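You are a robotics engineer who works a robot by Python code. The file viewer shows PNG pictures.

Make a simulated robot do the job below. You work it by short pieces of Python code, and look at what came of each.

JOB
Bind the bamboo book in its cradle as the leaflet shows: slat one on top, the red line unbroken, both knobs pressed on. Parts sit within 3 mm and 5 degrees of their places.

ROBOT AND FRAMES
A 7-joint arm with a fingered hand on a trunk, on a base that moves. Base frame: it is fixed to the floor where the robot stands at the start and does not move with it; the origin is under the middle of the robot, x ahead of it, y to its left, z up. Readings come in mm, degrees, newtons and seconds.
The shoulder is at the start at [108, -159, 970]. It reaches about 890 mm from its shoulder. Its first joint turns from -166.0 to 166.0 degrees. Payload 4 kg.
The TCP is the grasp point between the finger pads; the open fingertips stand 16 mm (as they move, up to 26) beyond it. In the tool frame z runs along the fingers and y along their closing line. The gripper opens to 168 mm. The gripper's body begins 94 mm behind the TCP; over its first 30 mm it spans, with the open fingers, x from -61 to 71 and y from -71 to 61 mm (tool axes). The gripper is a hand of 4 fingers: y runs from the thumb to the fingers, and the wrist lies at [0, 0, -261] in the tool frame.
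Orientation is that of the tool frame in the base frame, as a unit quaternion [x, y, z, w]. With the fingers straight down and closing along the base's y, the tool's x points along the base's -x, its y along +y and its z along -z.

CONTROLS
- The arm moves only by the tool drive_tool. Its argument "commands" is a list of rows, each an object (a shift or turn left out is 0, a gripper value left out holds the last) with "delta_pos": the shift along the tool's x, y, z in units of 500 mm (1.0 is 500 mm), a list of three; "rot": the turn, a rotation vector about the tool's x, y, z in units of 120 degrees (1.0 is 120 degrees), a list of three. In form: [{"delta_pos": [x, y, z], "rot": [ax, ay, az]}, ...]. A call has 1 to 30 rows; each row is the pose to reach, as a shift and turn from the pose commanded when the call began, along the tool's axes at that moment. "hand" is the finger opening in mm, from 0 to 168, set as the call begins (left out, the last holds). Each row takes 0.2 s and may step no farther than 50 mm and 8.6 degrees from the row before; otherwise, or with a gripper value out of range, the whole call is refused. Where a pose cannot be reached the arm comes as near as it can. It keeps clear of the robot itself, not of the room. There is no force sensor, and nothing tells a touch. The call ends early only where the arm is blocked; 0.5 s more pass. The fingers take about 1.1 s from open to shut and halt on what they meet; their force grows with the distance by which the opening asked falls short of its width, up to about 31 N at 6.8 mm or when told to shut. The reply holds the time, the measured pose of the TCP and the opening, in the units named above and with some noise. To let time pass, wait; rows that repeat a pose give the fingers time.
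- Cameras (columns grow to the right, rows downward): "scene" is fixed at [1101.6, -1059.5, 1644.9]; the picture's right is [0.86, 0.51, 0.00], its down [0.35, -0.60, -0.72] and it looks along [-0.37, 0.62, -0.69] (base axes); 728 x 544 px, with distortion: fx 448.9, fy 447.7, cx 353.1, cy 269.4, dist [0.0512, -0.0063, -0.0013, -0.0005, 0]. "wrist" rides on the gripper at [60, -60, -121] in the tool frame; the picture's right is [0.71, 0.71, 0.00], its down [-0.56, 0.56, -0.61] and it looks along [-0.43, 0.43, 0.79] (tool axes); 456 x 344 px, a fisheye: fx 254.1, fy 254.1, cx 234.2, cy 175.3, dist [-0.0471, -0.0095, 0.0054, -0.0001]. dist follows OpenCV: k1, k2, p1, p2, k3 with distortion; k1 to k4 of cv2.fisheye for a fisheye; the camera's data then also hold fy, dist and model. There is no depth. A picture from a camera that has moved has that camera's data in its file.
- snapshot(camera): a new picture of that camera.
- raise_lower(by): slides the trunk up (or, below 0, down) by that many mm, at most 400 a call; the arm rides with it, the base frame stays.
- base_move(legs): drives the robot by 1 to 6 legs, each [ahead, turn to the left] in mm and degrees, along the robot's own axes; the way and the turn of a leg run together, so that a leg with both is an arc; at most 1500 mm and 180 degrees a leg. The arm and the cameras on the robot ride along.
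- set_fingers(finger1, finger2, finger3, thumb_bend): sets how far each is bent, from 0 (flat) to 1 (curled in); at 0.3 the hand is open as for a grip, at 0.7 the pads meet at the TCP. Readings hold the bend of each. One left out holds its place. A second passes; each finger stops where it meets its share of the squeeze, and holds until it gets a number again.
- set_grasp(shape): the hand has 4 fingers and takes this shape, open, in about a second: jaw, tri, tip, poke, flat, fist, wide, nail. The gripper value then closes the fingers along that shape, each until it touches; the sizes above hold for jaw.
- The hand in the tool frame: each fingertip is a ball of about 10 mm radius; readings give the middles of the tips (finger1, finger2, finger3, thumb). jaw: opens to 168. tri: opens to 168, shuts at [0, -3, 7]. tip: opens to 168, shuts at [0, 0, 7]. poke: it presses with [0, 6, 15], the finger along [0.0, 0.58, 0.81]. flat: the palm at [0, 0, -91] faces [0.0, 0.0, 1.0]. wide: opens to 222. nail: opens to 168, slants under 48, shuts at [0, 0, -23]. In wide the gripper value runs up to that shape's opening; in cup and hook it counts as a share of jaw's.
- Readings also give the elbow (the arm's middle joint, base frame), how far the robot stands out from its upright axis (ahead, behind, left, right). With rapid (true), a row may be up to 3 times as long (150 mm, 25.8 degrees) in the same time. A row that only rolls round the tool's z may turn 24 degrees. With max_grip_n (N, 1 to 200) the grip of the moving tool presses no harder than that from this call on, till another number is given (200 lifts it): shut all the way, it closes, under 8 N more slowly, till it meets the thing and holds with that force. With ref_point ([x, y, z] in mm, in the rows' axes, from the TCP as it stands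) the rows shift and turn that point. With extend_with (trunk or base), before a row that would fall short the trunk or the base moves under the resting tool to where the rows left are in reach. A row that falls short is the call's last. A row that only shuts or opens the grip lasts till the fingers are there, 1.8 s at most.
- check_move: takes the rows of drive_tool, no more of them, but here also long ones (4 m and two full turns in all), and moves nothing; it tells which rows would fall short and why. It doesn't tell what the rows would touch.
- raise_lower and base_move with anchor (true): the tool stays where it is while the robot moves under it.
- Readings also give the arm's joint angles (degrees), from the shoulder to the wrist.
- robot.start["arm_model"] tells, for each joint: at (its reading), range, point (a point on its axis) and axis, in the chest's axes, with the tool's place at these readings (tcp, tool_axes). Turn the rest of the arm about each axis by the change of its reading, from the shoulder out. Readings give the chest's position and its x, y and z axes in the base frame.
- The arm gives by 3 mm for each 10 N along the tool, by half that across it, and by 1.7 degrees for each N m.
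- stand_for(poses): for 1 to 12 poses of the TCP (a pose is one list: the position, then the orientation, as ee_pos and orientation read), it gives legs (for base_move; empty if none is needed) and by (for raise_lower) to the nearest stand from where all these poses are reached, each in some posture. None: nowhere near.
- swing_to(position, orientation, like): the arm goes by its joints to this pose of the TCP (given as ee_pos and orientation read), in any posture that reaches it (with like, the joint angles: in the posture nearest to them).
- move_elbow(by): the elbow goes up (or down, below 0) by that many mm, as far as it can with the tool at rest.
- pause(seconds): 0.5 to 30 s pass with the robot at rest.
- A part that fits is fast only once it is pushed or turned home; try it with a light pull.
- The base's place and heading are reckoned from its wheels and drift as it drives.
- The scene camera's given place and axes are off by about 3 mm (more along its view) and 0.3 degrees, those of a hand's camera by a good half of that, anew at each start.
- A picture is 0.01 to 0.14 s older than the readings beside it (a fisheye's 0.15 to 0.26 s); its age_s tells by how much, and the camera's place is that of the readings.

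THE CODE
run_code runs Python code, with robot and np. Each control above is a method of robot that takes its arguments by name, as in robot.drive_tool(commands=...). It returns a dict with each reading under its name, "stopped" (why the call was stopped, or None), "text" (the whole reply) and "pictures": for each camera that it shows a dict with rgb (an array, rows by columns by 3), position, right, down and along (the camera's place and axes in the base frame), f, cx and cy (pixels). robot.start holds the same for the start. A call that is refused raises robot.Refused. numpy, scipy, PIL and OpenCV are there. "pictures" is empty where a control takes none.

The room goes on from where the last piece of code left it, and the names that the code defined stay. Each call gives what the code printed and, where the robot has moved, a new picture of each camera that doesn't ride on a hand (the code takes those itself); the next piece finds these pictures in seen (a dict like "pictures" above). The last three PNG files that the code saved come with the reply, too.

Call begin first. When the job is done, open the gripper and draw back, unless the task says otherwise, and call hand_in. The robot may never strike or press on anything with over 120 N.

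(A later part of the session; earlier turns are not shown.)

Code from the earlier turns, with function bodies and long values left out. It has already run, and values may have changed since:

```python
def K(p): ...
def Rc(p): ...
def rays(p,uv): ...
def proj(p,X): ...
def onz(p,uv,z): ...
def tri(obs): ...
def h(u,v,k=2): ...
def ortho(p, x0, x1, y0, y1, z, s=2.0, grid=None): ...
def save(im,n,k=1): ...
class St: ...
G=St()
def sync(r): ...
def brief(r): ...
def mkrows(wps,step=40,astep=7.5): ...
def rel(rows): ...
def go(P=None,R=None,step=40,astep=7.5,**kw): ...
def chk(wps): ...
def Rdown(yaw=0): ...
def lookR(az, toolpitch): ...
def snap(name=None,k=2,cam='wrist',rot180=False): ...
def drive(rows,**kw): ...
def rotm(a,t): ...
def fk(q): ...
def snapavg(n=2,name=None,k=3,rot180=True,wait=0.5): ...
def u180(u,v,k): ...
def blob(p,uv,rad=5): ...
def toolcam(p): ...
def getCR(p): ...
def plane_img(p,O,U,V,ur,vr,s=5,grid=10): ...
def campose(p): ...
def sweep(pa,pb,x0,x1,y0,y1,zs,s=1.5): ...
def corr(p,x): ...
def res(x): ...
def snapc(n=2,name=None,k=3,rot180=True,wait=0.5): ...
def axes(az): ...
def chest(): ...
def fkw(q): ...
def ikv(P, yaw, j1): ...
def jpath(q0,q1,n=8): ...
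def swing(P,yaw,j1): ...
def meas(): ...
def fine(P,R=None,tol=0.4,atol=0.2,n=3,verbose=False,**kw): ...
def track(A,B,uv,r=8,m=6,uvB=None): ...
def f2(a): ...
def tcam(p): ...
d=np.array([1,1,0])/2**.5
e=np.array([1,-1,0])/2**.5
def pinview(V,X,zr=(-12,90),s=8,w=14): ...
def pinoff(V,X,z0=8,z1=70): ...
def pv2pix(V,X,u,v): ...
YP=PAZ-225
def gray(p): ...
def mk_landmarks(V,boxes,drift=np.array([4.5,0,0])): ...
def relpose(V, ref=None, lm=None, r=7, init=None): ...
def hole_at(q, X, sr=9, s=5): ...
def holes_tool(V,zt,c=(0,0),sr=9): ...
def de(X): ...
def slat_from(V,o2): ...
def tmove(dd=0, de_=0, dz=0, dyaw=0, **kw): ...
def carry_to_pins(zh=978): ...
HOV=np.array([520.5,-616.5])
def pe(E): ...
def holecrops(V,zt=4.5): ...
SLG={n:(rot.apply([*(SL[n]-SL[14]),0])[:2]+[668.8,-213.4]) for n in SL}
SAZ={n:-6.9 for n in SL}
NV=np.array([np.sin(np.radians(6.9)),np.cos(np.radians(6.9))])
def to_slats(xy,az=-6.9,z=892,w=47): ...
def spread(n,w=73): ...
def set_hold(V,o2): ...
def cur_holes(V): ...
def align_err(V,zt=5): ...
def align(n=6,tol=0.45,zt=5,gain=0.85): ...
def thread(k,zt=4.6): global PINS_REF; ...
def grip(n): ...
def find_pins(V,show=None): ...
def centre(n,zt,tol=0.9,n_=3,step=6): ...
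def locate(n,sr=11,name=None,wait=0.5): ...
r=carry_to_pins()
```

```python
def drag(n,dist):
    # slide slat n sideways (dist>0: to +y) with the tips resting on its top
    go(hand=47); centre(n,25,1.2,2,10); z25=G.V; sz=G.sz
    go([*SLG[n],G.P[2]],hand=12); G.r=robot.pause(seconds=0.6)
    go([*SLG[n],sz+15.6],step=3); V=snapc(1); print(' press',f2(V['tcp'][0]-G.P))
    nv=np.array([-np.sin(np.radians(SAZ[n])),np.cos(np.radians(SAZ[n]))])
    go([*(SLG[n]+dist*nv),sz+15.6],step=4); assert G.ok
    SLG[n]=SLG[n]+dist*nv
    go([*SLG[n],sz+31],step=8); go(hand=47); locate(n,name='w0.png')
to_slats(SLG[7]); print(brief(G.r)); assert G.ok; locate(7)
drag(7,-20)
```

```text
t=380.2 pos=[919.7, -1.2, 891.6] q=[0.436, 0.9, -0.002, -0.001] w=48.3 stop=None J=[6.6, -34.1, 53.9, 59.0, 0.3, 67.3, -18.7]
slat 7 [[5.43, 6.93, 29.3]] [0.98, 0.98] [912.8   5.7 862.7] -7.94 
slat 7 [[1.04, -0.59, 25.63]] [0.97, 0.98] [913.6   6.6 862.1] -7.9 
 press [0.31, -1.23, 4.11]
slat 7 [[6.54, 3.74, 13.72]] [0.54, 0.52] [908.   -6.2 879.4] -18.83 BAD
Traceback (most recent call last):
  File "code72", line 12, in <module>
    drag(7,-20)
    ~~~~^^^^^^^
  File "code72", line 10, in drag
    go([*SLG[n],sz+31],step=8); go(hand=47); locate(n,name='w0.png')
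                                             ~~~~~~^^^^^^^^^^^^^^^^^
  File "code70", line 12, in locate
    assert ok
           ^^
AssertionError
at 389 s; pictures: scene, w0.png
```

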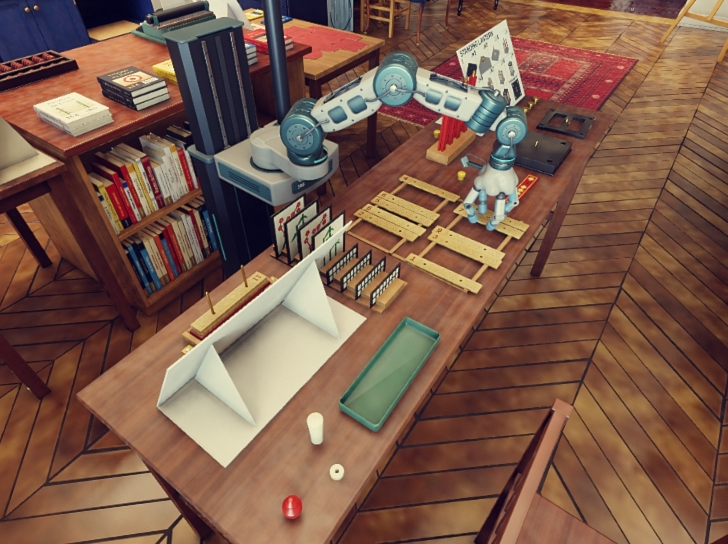

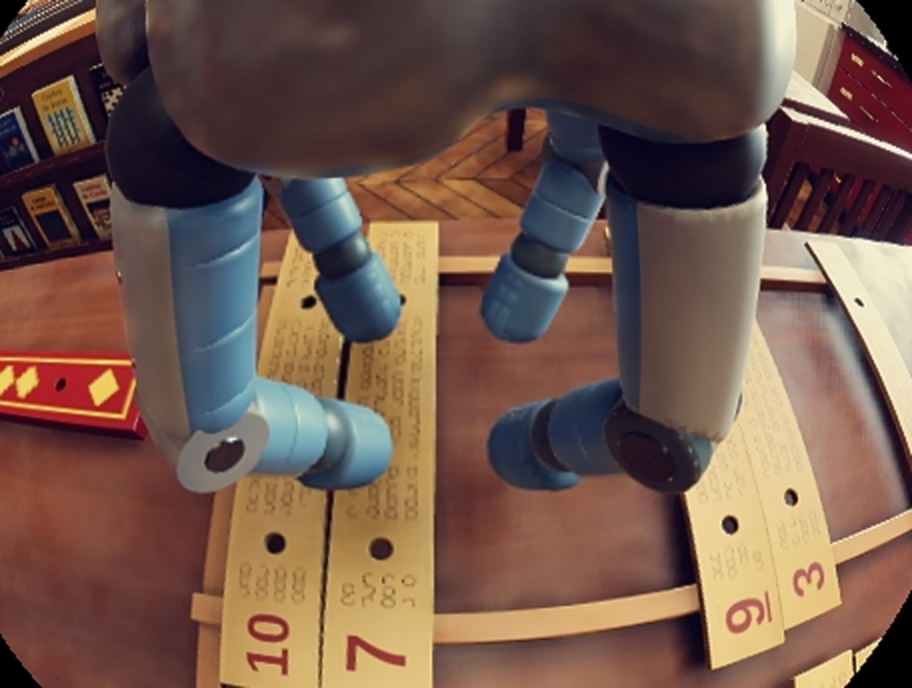

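```python
SLG[7]=np.array([913.6,6.6]); SAZ[7]=-7.9
def zt_by(n):
    V=snapc(2); c=G.R.inv().apply(np.array([*SLG[n],861.5])-V['tcp'][0]); o1,o2,sc=holes_tool(V,c[2],c[:2],7); return o2,sc,V
o2,sc,V=zt_by(10); print(de(o2),sc); cw,az=slat_from(V,o2); print(cw,az); SLG[10]=cw[:2]
tmove(-2,0,0)
for zt in (22,19,17.5,16,14.5):
    go([*G.P[:2],cw[2]+zt],step=3); o2,sc,V=zt_by(10); print(zt,de(o2),f2(V['tcp'][0]-G.P),f2(V['ee'][0]-G.P),V['tips'][:,2])
save(V['rgb'][::-1,::-1].copy(),'w0.png',2)
```

```text
[[52.16, 49.42, 31.28], [54.75, -50.55, 31.28]] [(0.98, np.float32(6.9)), (0.76, np.float32(6.7))]
[918.8  39.7 861.8] -6.458031056949126
22 [[54.59, 50.02, 21.79], [57.22, -49.94, 21.79]] [0.75, 0.73, -0.55] [0.56, 0.16, 1.2] [6.4 6.7 7.1 6.9]
19 [[54.42, 50.1, 19.63], [57.03, -49.87, 19.63]] [1.8, -0.29, 0.81] [0.86, 0.66, 0.9] [6.4 6.7 7.1 6.9]
17.5 [[54.29, 49.32, 19.51], [56.8, -50.65, 19.51]] [-0.3, 0.31, 1.55] [-0.34, 1.56, 1.9] [5.9 4.9 7.1 6.9]
16 [[54.42, 49.17, 19.55], [56.87, -50.8, 19.55]] [-0.87, 0.15, 3.05] [-0.54, 1.46, 3.2] [5.9 4.9 7.1 6.9]
14.5 [[54.05, 49.15, 20.01], [56.62, -50.82, 20.01]] [-0.29, 2.26, 4.15] [-0.34, 1.76, 5.1] [7.2 7.7 7.1 6.9]
at 396 s; pictures: scene, w0.png
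```

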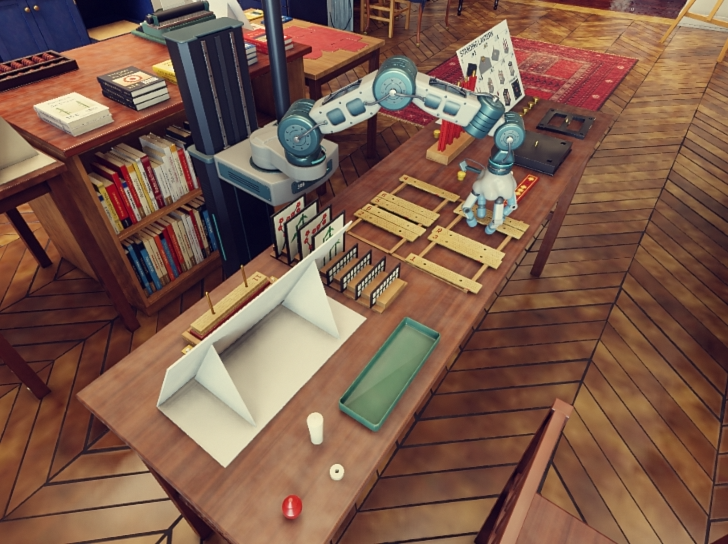

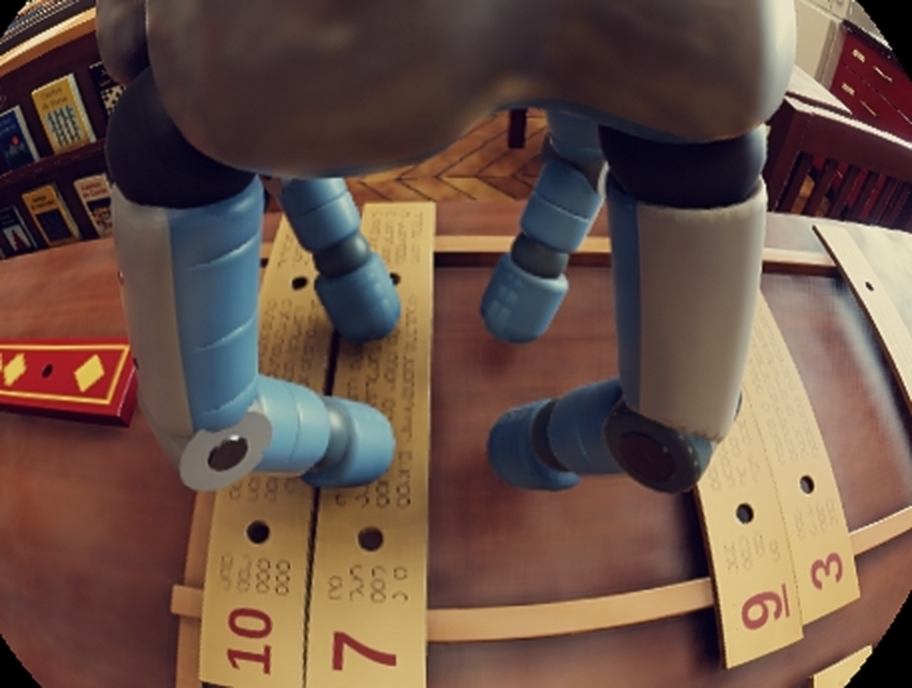

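```python
go([*G.P[:2],cw[2]+16.5],step=3)
tmove(-10,0,0,step=3); V=snapc(2,'w0.png',2)
c=G.R.inv().apply(np.array([*SLG[7],861.5])-V['tcp'][0]); print(de(c)); print(de(hole_at(tcam(V),c+e*50,11)[0]))
```

```text
[[30.97, -1.04, 19.56]]
[[29.51, 48.4, 19.56]]
at 398 s; pictures: scene, w0.png
```

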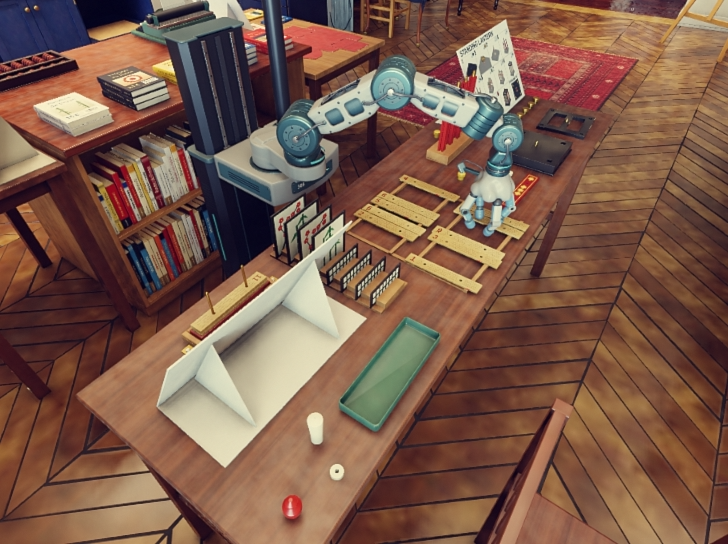

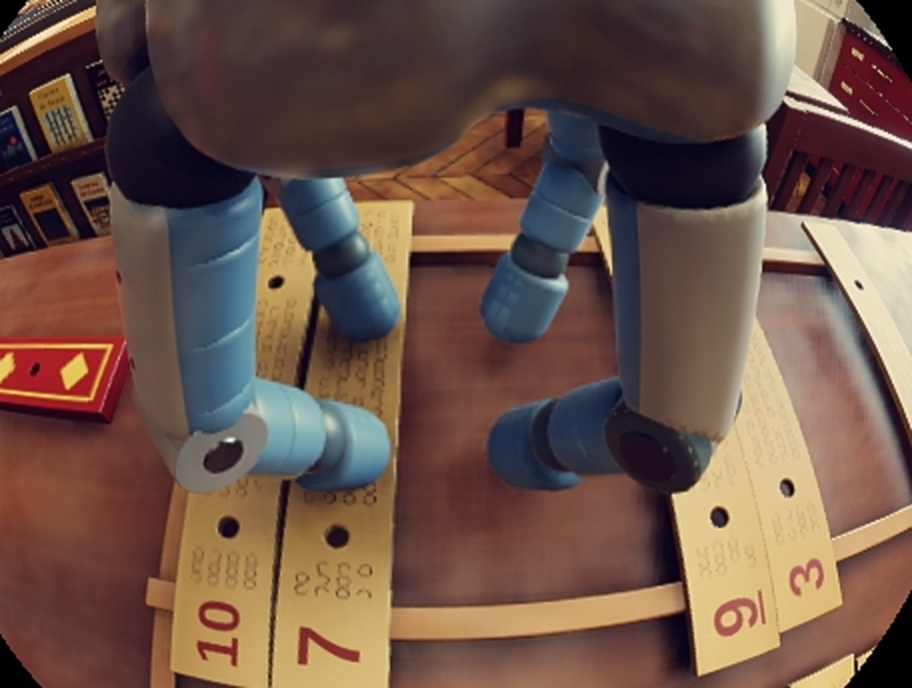

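```python
tmove(0,0,22,step=10)
r=robot.set_fingers(finger1=0.15,finger2=0.15,finger3=0.0,thumb_bend=0.0); G.r=robot.pause(seconds=0.6); T=np.array(G.r['fingertips']); print(T,G.r['bend'],de(T))
mid=T[:2].mean(0); R7=Rdown(SAZ[7]-45); off=R7.apply(mid); 
Pp=np.array([*SLG[7],861.8+10.5])-off; print(Pp)
go(Pp+[0,0,12],R7,step=15)
for dz in (4,1,-1,-2.5):
    go(Pp+[0,0,dz],step=4); V=snapc(1); print(dz,f2(V['tcp'][0]-G.P),f2(V['ee'][0]-G.P),V['tips'][:,2])
save(V['rgb'][::-1,::-1].copy(),'w0.png',2)
```

```text
[[ 58.6   0.2   9.1]
 [ -0.4  59.1  10.3]
 [-59.7   0.   10. ]
 [ -0.2 -82.1   8.7]] [0.46, 0.46, 0.46, 0.34] [[41.58, 41.3, 9.1], [41.51, -42.07, 10.3], [-42.21, -42.21, 10.0], [-58.19, 57.91, 8.7]]
[907.5 -34.5 882. ]
4 [0.62, 0.37, 0.09] [-1.1, -0.11, 0.6] [  2.7   3.    2.8 -14.7]
1 [-0.3, 0.63, -0.62] [0.3, 0.29, 0.6] [  2.3   0.6  -6.  -15.3]
-1 [-0.98, 0.35, -1.29] [-0.6, 0.09, 0.8] [ -0.4  -2.9 -11.2 -14.6]
-2.5 [-0.32, -0.19, -0.12] [-0.2, -0.01, 1.2] [ -4.5  -4.3 -13.3 -13.9]
at 406 s; pictures: scene, w0.png
```

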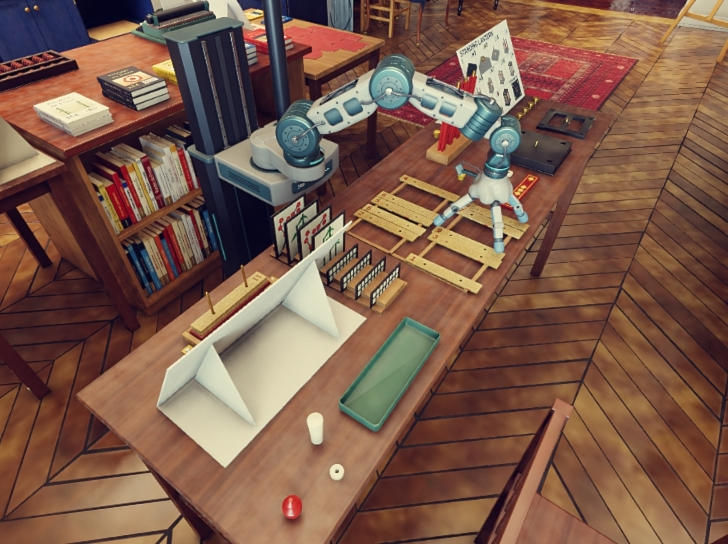

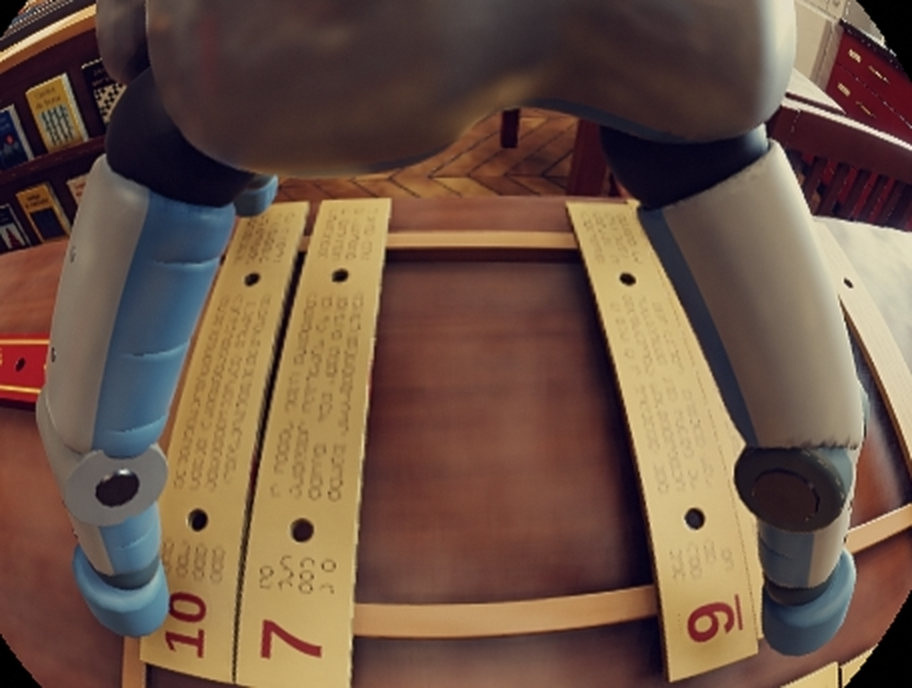

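```python
tmove(0,0,8,step=8)
G.r=robot.pause(seconds=3); T=np.array(G.r['fingertips']); print(T,G.r['bend'],de(T))
mid=T[:2].mean(0); off=R7.apply(mid); 
Pp=np.array([*SLG[7],861.8+10.5])-off; print(Pp)
go([Pp[0],Pp[1],G.P[2]],R7,step=15)
for dz in (4,1,-1,-2.5):
    go(Pp+[0,0,dz],step=4); V=snapc(1); print(dz,f2(V['tcp'][0]-G.P),f2(V['ee'][0]-G.P),V['tips'][:,2])
    if V['tcp'][0][2]-G.P[2]>2.2: break
save(V['rgb'][::-1,::-1].copy(),'w0.png',2)
```

```text
[[ 111.5   -0.4   -4.5]
 [  -0.1  113.2   -4.3]
 [-123.7    0.2  -13.3]
 [   0.1 -125.3  -13.9]] [0.16, 0.15, 0.05, 0.04] [[78.56, 79.13, -4.5], [79.97, -80.12, -4.3], [-87.33, -87.61, -13.3], [-88.53, 88.67, -13.9]]
[902.2 -71.8 867.9]
4 [-0.27, 0.1, 1.46] [-0.71, 1.05, 1.1] [ -4.5  -4.3 -13.3 -13.9]
1 [-0.2, -0.05, -1.12] [-0.21, 0.35, 1.1] [ -4.5  -4.3 -13.3 -13.9]
-1 [0.23, 1.02, 1.7] [0.39, -0.05, 1.8] [ -4.5  -4.3 -13.3 -13.9]
-2.5 [-0.31, 0.12, -0.12] [0.49, 0.15, 1.1] [ -7.4  -5.4 -13.3 -13.9]
at 416 s; pictures: scene, w0.png
```

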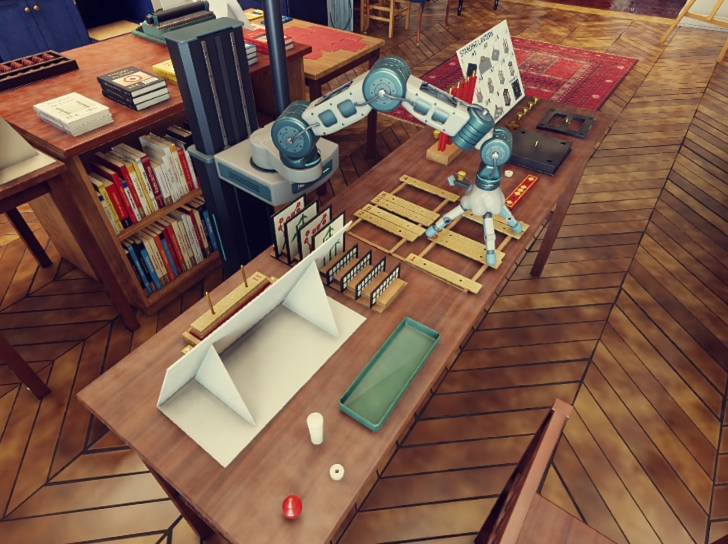

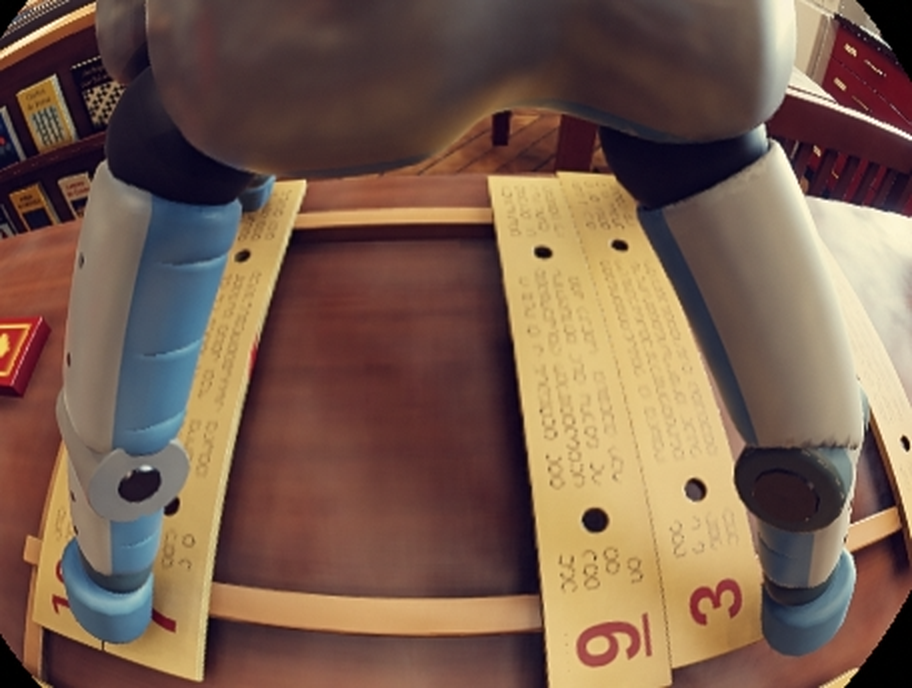

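```python
tmove(0,0,-1); tmove(-21,0,0,step=4); V=snapc(1); print(V['tips'])
tmove(0,0,25,step=10); tmove(45,0,0,step=20); V=snapc(2,'w0.png',2)
def seeslat(V,n,sr=11):
    c=V['cmd'][1].inv().apply(np.array([*SLG[n],861.5])-V['cmd'][0]); o1,o2,sc=holes_tool(V,c[2],c[:2],sr); cw,az=slat_from(V,o1); print(n,cw,round(az,2),f2([s_[0] for s_ in sc]))
    if min(s_[0] for s_ in sc)>0.85: SLG[n]=cw[:2]; SAZ[n]=az; return True
    return False
SLG[7]=SLG[7]-15*NV; seeslat(V,7); seeslat(V,9); seeslat(V,10)
```

```text
[[ 121.9    0.   -10.4]
 [   0.1  121.5  -11. ]
 [-123.7    0.2  -13.3]
 [   0.1 -125.3  -13.9]]
7 [913.9   4.8 861.5] -7.97 [0.99, 0.97]
9 [ 897.6 -110.2  861.5] -6.09 [0.99, 0.97]
10 [918.3  40.2 861.5] -6.19 [0.96, 0.97]
at 421 s; pictures: scene, w0.png
```

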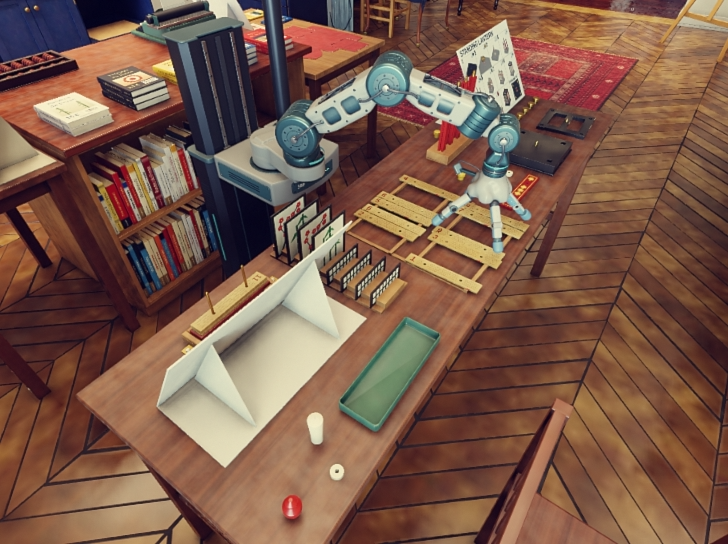

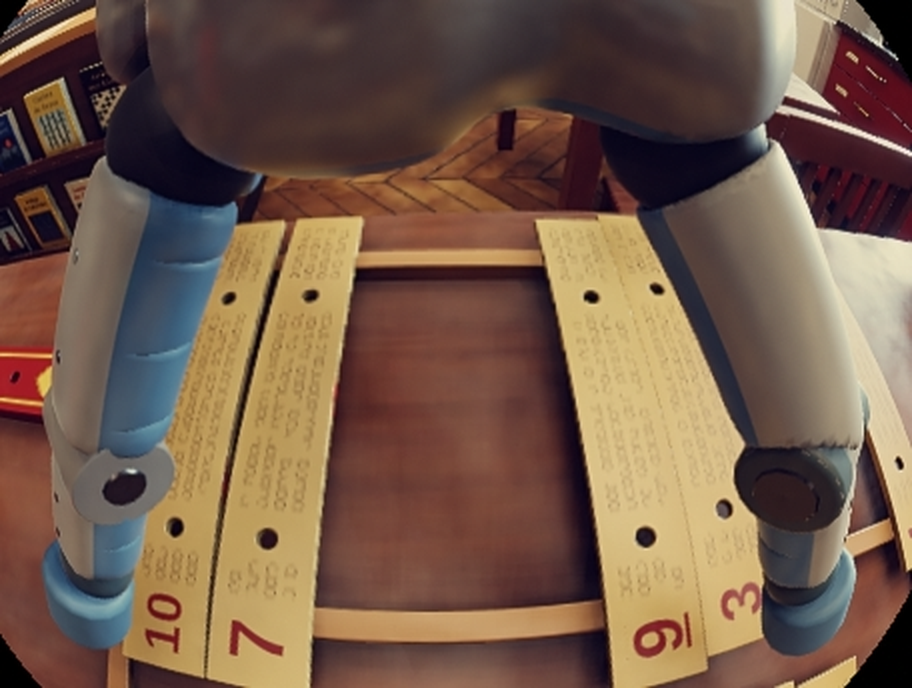

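```python
tmove(0,0,15,step=10)
go(max_grip_n=20); r=robot.set_grasp(shape='jaw'); G.r=r; go(hand=47); G.r=robot.pause(seconds=0.6); print(G.r['width'],G.r['fingertips'])
gapc=(SLG[7]+SLG[10])/2; Rg=Rdown((SAZ[7]+SAZ[10])/2-45)
Pg=np.array([*gapc,861.8])-Rg.apply(d*(20-6))
go(Pg+[0,0,28],Rg,step=15); go(Pg+[0,0,17.3],step=3); V=snapc(1,'w1.png',2); print(f2(V['tcp'][0]-G.P))
for i in range(3):
    tmove(-5,0,0,step=2.5); V=snapc(1); c=G.R.inv().apply(np.array([*SLG[7],861.5])-V['tcp'][0]); print(f2(V['tcp'][0]-G.P),de(c+e*50),de(hole_at(tcam(V),c+e*50,11)[0]),V['tips'][:2])
save(V['rgb'][::-1,::-1].copy(),'w0.png',2)
```

```text
46.1 [[32.0, -0.4, 6.1], [-0.9, 32.0, 7.4], [-33.7, 0.3, 7.8], [0.1, -33.1, 7.1]]
[0.15, 0.08, 0.86]
[0.51, 1.25, 2.53] [[-0.15, 50.34, 20.13]] [[1.2, 50.02, 20.13]] [[33.6 -0.5  7.5]
 [ 0.3 32.8  7.4]]
[0.43, 1.8, 0.92] [[4.31, 50.19, 18.52]] [[4.28, 49.77, 18.52]] [[32.5  0.5  7.9]
 [-0.2 33.   6.5]]
[-0.14, 0.44, 1.46] [[10.73, 49.8, 19.06]] [[4.3, 49.46, 19.06]] [[33.2 -0.5  6.8]
 [ 0.1 33.1  6.7]]
at 433 s; pictures: scene, w1.png, w0.png
```

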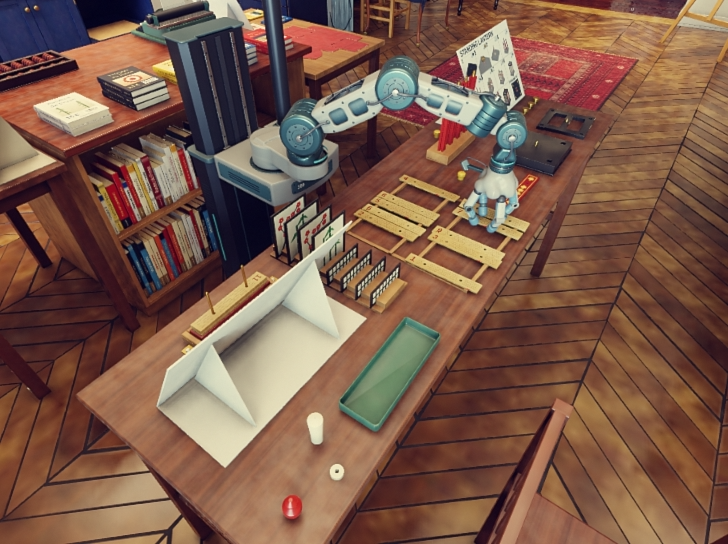

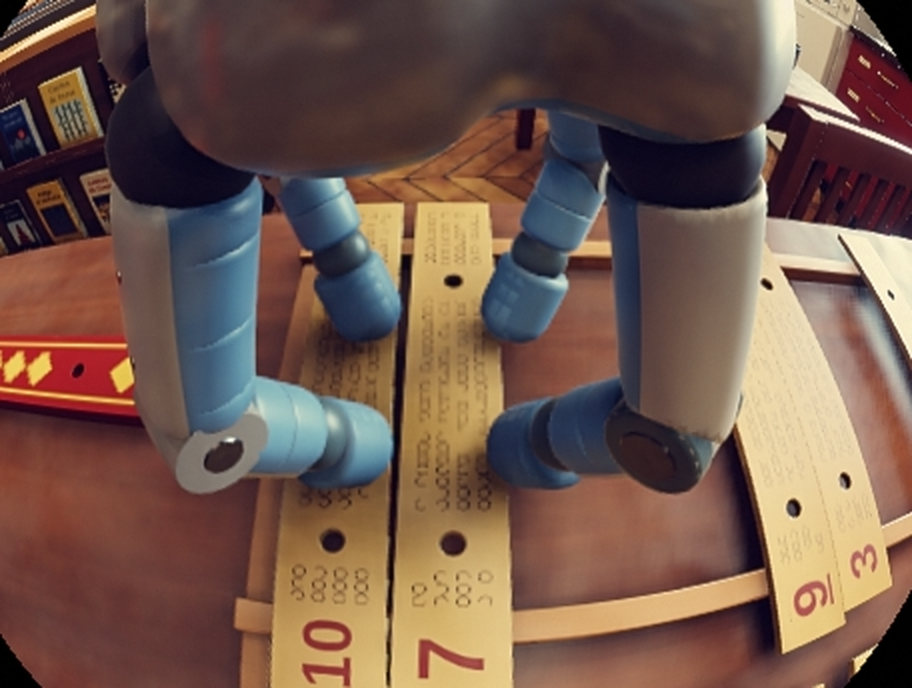

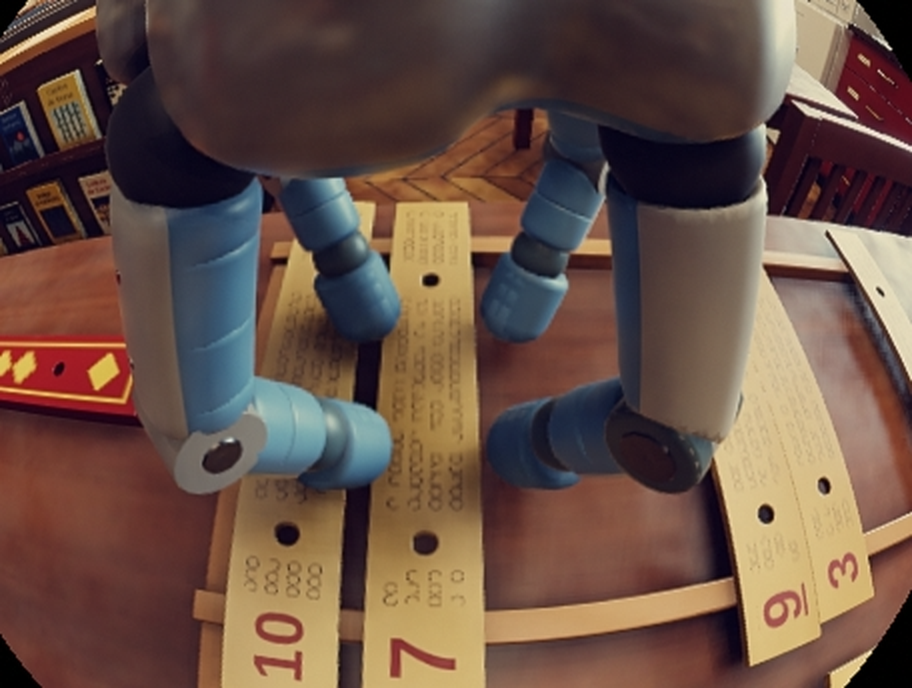

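```python
tmove(0,0,-1.5); tmove(-17,0,0,step=4)
tmove(2,0,0); tmove(0,0,14,step=7)
SLG[7]=SLG[7]-23*NV; V=snapc(2); seeslat(V,7); seeslat(V,10)
G.sz=861.8
def pushout(n,sgn,dist=11.5):
    go(hand=61); centre(n,22,1.0,2,15); centre(n,13,1.0,1,4)
    tmove(sgn*(dist+3.5),0,0,step=4); tmove(-sgn*3,0,0,step=4); SLG[n]=SLG[n]+sgn*dist*NV; locate(n,name='w0.png')
go([*SLG[10],G.P[2]+2],step=20); pushout(10,+1)
```

```text
7 [911.1 -19.4 861.5] -6.89 [0.98, 0.97]
10 [918.8  41.  861.5] -6.37 [0.99, 0.97]
slat 10 [[0.05, -1.5, 22.62]] [0.95, 0.98] [920.3  40.9 861.2] -6.28 
slat 10 [[-0.78, 1.09, 12.76]] [0.96, 0.98] [919.1  40.2 861.4] -6.29 
slat 10 [[-0.24, 0.77, 12.78]] [0.96, 0.98] [920.8  52.7 861.4] -6.27
at 444 s; pictures: scene, w0.png
```

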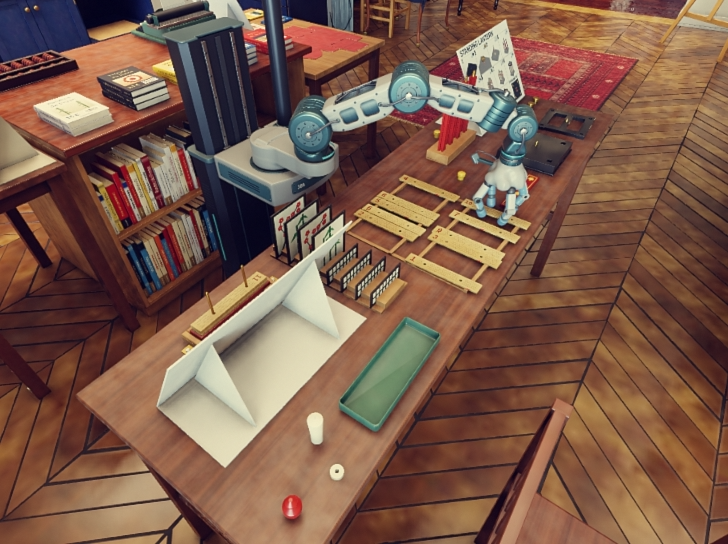

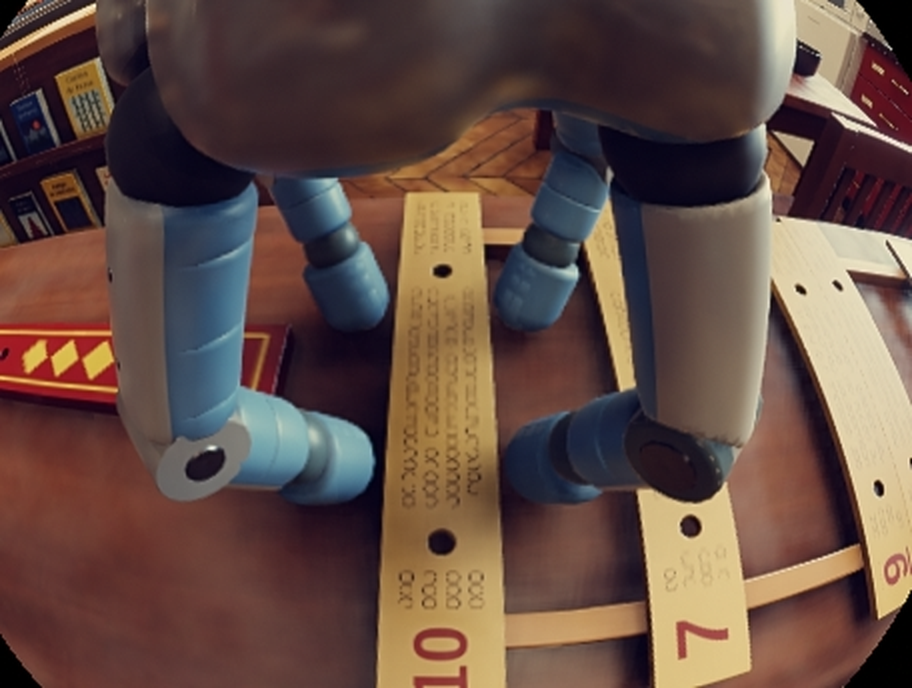

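```python
def carry_to_pins(zh=978):
    P=G.P.copy()
    if P[0]>760: wp=[([P[0]-5,P[1],915],None),([P[0]-70,min(max(P[1],-200),20),965],None),([680,-180,1040],None)]
    else: wp=[([P[0],P[1],930],None),([P[0],max(P[1],-200),1000],None),([640,-215 if P[1]<-100 else -150,1045],None)]
    wp+=[([530,-380,1050],Rdown(-95)),([515,-560,1045],Rdown(YP)),([*HOV,1005],None),([*HOV,zh],None)]
    return drive(mkrows(wp,30,6))
print(G.r['joint angles'])
grip(10)
r=carry_to_pins(); print(brief(r)); assert G.ok
pn=thread(4)
```

```text
[0.2, -31.7, 58.2, 54.1, 0.3, 67.6, -15.2]
slat 10 [[0.35, -0.26, 17.9]] [0.96, 0.98] [921.1  53.  861.5] -6.25 
slat 10 [[-0.18, 1.0, 6.93]] [0.97, 0.98] [920.1  52.9 861.1] -6.19 
closed 49.1 [[0.16, 50.36, 6.54], [0.3, -49.64, 6.54]]
lifted 49.1 [[0.11, 50.37, 6.4], [0.25, -49.63, 6.4]] [(0.94, np.float32(7.2)), (0.97, np.float32(6.6))]
t=457.5 pos=[517.2, -615.0, 979.2] q=[0.938, 0.345, 0.002, 0.001] w=47.1 stop=None J=[76.6, -29.2, 18.6, 99.3, -0.3, 62.0, -5.2]
{'dd': 1.66, 'de': -1.48, 'ang': 0.02, 'gap': 10.04, 'hz': 5.87, 'n': 78.0, 'm': 0.06, 'sc': 0.92, 'each': 2.26}
{'dd': -0.26, 'de': -0.31, 'ang': -0.02, 'gap': 9.77, 'hz': 5.87, 'n': 78.0, 'm': 0.05, 'sc': 0.91, 'each': 0.46}
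{'dd': -0.84, 'de': 0.88, 'ang': -0.03, 'gap': 7.2, 'hz': 6.08, 'n': 78.0, 'm': 0.06, 'sc': 0.92, 'each': 1.29}
{'dd': -0.41, 'de': 0.11, 'ang': -0.02, 'gap': 7.25, 'hz': 6.06, 'n': 78.0, 'm': 0.05, 'sc': 0.92, 'each': 0.46}
 gap 1.74 aim 1.5 slip [[-0.02, 0.01], [0.02, 0.0]]
 gap -3.82 aim -4 slip [[0.01, 0.03], [0.0, 0.11]]
 gap -9.95 aim -10 slip [[0.01, 0.01], [0.03, -0.01]]
 low 915.22 [[-5.95, 12.16], [-0.15, -0.14]]
 pins [[-1.13, 51.53, 16.02], [-1.01, -48.62, 16.25]]
at 469 s; pictures: scene, g.png, w1.png, o.png
```

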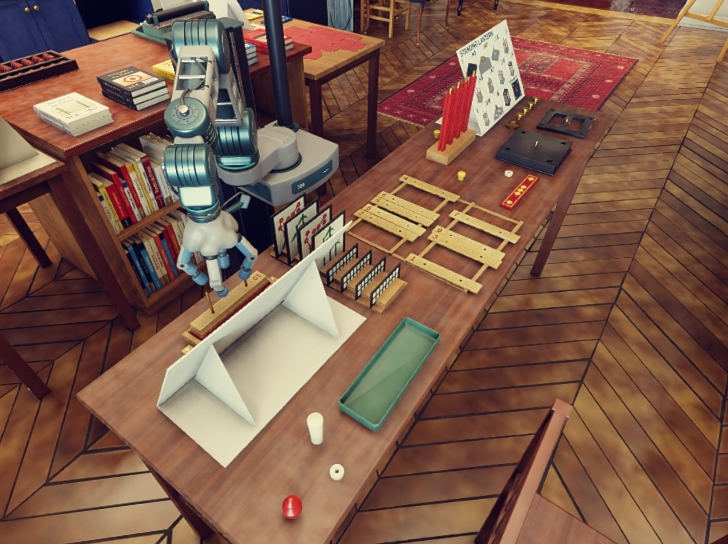

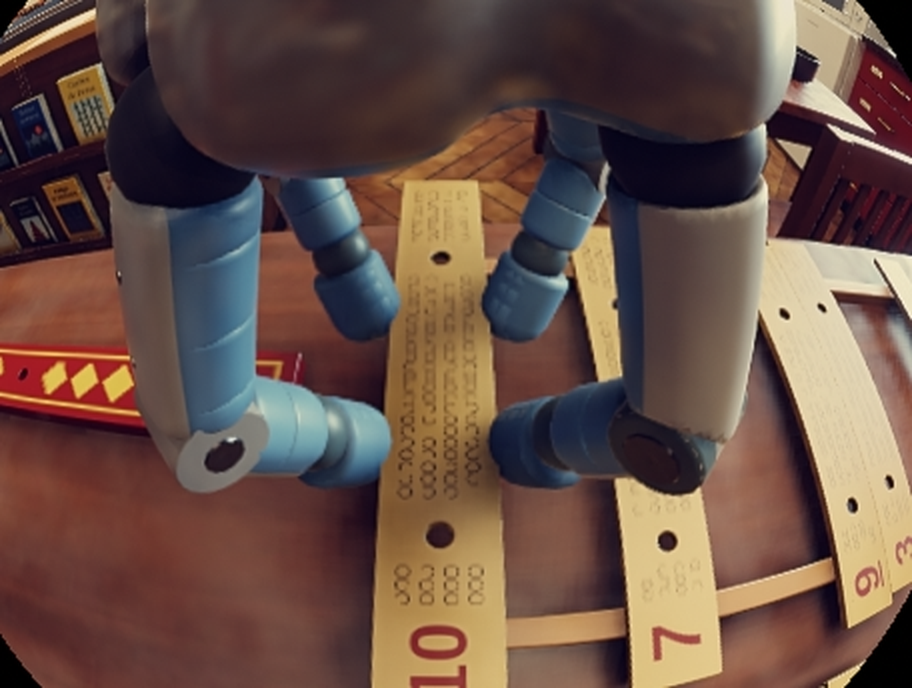

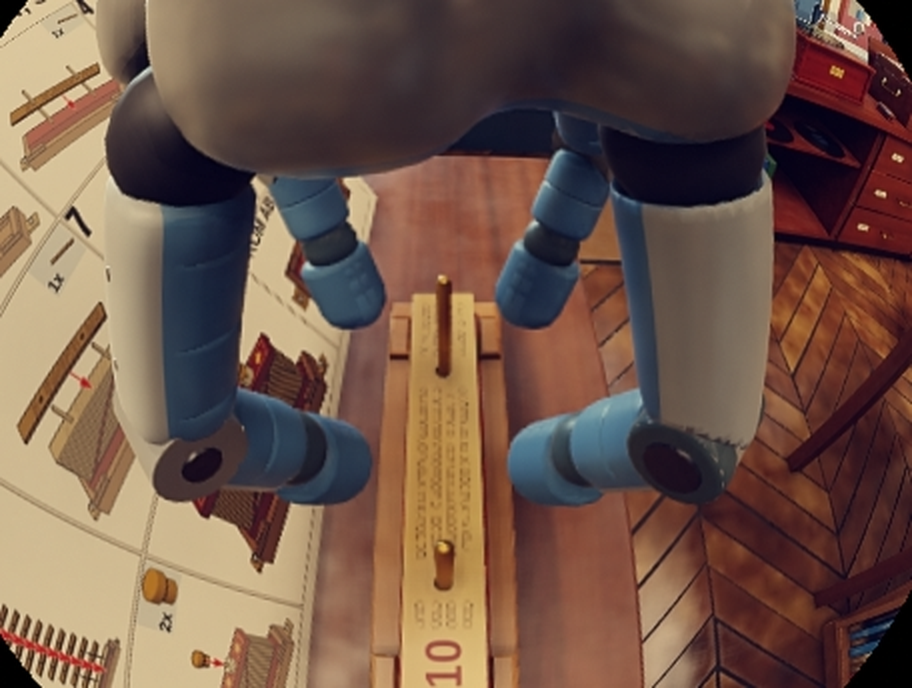

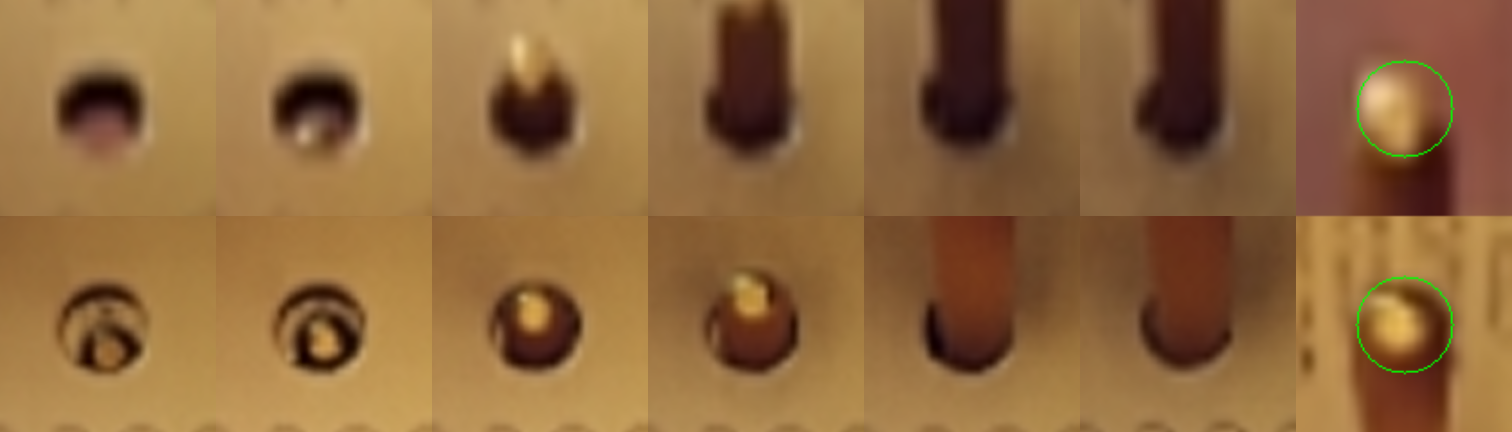

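```python
def sweep_hook(n,sgn,start,end,along=0,press=17.3):
    # nails of the pair opposite to sgn travel from `start` to `end` mm (across slat n, measured from its middle line along sgn)
    Rg=Rdown(SAZ[n]-45); base=np.array([*SLG[n],G.sz])+Rg.apply(e*along)
    pos=lambda s_: base+Rg.apply(d*sgn*(s_+20.3))
    go(pos(start)+[0,0,28],Rg,step=15); go(pos(start)+[0,0,press],step=3); V=snapc(1); print(' press',f2(V['tcp'][0]-G.P))
    go(pos(end)+[0,0,press],step=2.5); V=snapc(1); print(' end',f2(V['tcp'][0]-G.P))
    tmove(-sgn*1.5,0,0); tmove(0,0,14,step=7)
to_slats(SLG[9]); print(brief(G.r)); assert G.ok; locate(9); 
sweep_hook(9,+1,-21,10,along=29.7)
go([*SLG[9],G.P[2]],step=20); V=snapc(2,'w0.png',2); seeslat(V,9,16)
```

```text
t=474.6 pos=[895.7, -108.4, 894.2] q=[0.439, 0.899, 0.001, 0.001] w=46.0 stop=None J=[20.9, -41.1, 45.8, 73.0, 0.2, 61.1, -25.8]
slat 9 [[-1.45, -2.89, 32.36]] [0.99, 0.98] [ 900.3 -112.   859.6] -5.95 
 press [-0.42, 0.16, 2.82]
 end [-1.32, -0.16, 3.68]
9 [903.1 -94.1 861.5] -13.87 [0.64, 0.96]
at 484 s; pictures: scene, w0.png
```

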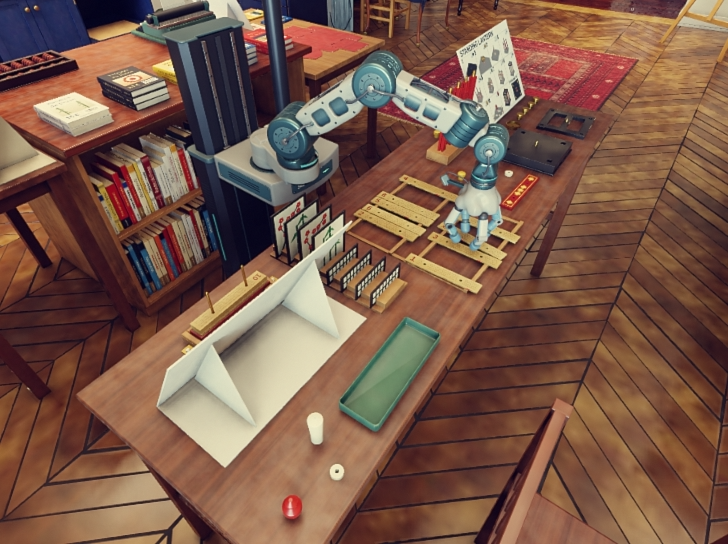

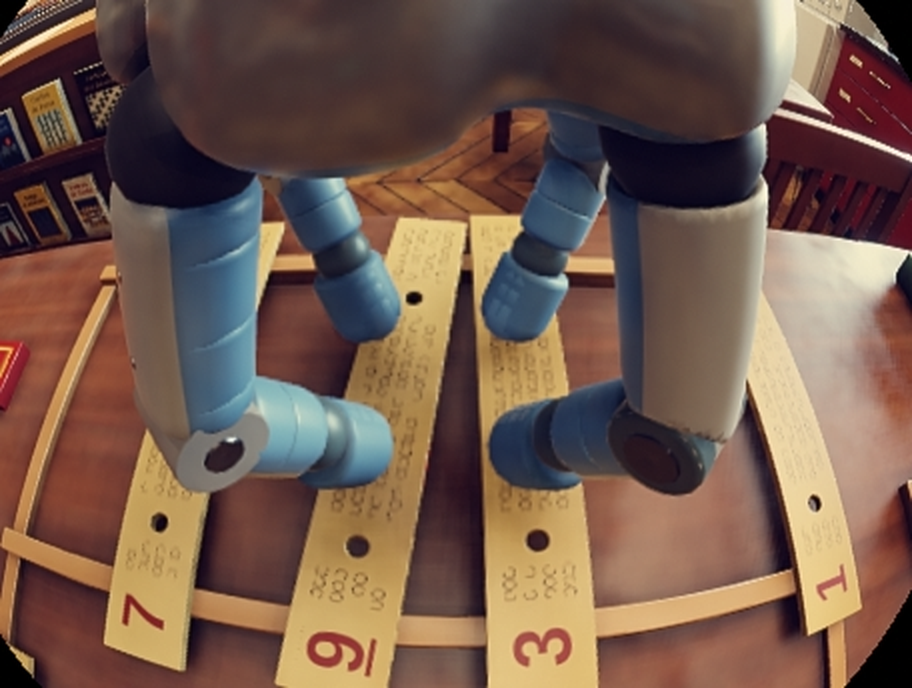

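```python
print(SLG[9],G.sz)
SAZ[9]=-6.0; G.sz=861.5
sweep_hook(9,+1,-9,12,along=0,press=16.5)
SLG[9]=np.array([900.3,-112])+28*NV
go([*SLG[9],G.P[2]],step=20); locate(9,name='w0.png')
```

```text
[ 900.3 -112. ] 859.6409080682613
 press [0.03, 1.24, 3.97]
 end [-0.75, 0.06, 0.48]
slat 9 [[1.94, 0.33, 30.66]] [0.98, 0.98] [903.5 -82.2 861.3] -8.75
at 491 s; pictures: scene, w0.png
```

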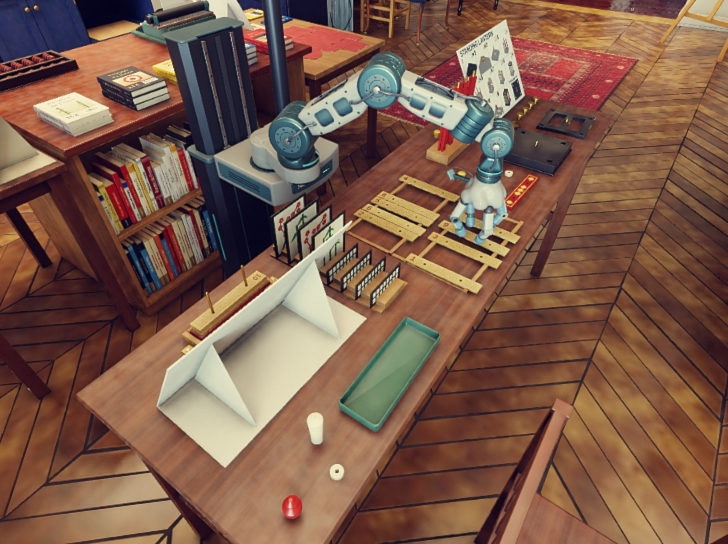

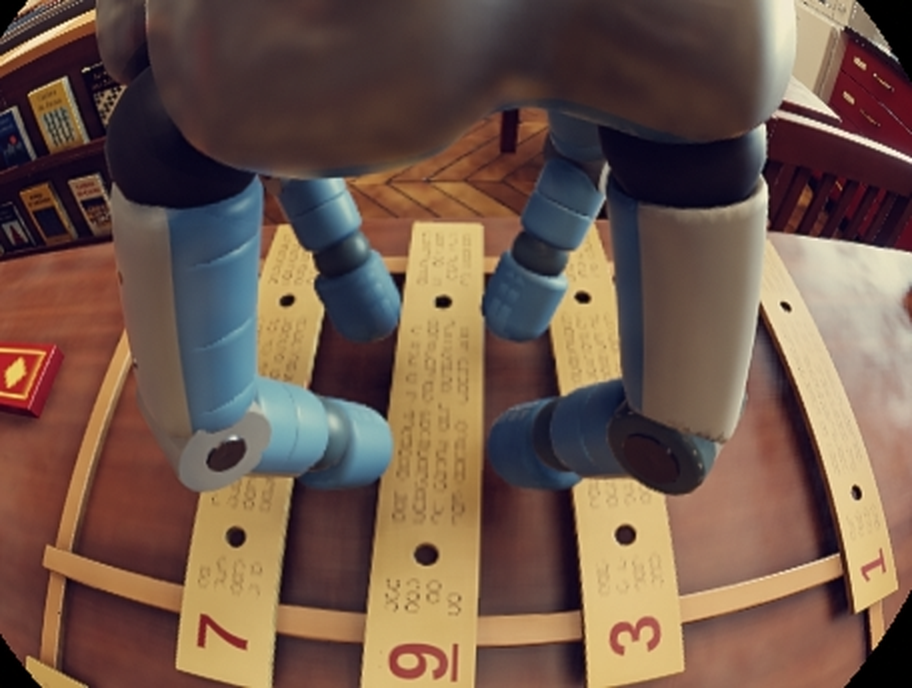

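```python
SLG[3]=np.array([898,-144.]); seeslat(G.V,3); seeslat(G.V,7)
go(hand=61); grip(9)
r=carry_to_pins(); print(brief(r)); assert G.ok
pn=thread(5)
```

```text
3 [ 900.3 -142.5  861.5] -5.89 [0.99, 0.97]
7 [911.4 -19.6 861.5] -6.82 [0.99, 0.98]
slat 9 [[-0.33, 0.37, 18.1]] [0.98, 0.97] [903.1 -82.5 861.2] -8.97 
slat 9 [[0.1, -0.21, 5.65]] [0.98, 0.98] [903.3 -82.4 862.1] -8.75 
closed 49.5 [[-0.09, 49.76, 5.18], [0.07, -50.24, 5.18]]
lifted 50.0 [[-0.05, 49.79, 4.99], [0.01, -50.21, 4.99]] [(0.97, np.float32(7.3)), (0.97, np.float32(6.6))]
t=505.2 pos=[520.4, -614.3, 979.6] q=[0.939, 0.344, 0.001, -0.003] w=50.0 stop=None J=[76.6, -29.3, 19.1, 98.3, -0.3, 62.8, -4.9]
{'dd': 0.58, 'de': -0.13, 'ang': -0.21, 'gap': 11.83, 'hz': 4.77, 'n': 78.0, 'm': 0.07, 'sc': 0.92, 'each': 0.78}
{'dd': -0.15, 'de': -0.56, 'ang': -0.21, 'gap': 10.65, 'hz': 4.84, 'n': 78.0, 'm': 0.07, 'sc': 0.91, 'each': 0.64}
{'dd': 0.4, 'de': 0.13, 'ang': -0.25, 'gap': 8.21, 'hz': 5.01, 'n': 78.0, 'm': 0.07, 'sc': 0.91, 'each': 0.62}
{'dd': -0.46, 'de': -0.36, 'ang': 0.25, 'gap': 7.03, 'hz': 4.98, 'n': 78.0, 'm': 0.07, 'sc': 0.9, 'each': 0.8}
{'dd': -0.43, 'de': -0.4, 'ang': 0.24, 'gap': 7.13, 'hz': 4.98, 'n': 78.0, 'm': 0.06, 'sc': 0.9, 'each': 0.8}
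{'dd': -0.08, 'de': 1.29, 'ang': -0.3, 'gap': 6.9, 'hz': 4.98, 'n': 74.0, 'm': 0.07, 'sc': 0.91, 'each': 1.4}
{'dd': 0.31, 'de': 0.42, 'ang': -0.25, 'gap': 6.78, 'hz': 4.99, 'n': 78.0, 'm': 0.07, 'sc': 0.9, 'each': 0.64}
 gap 2.67 aim 1.5 slip [[-0.02, 0.7], [-0.11, -0.08]]
 gap -3.14 aim -4 slip [[0.04, 0.82], [-0.19, -0.1]]
 gap -9.33 aim -10 slip [[0.01, 0.87], [-0.35, 0.02]]
 low 919.89 [[11.8, -55.4], [-0.43, 0.15]]
 pins [[0.61, 50.24, 16.75], [1.07, -49.91, 16.48]]
at 519 s; pictures: scene, g.png, w1.png, o.png
```

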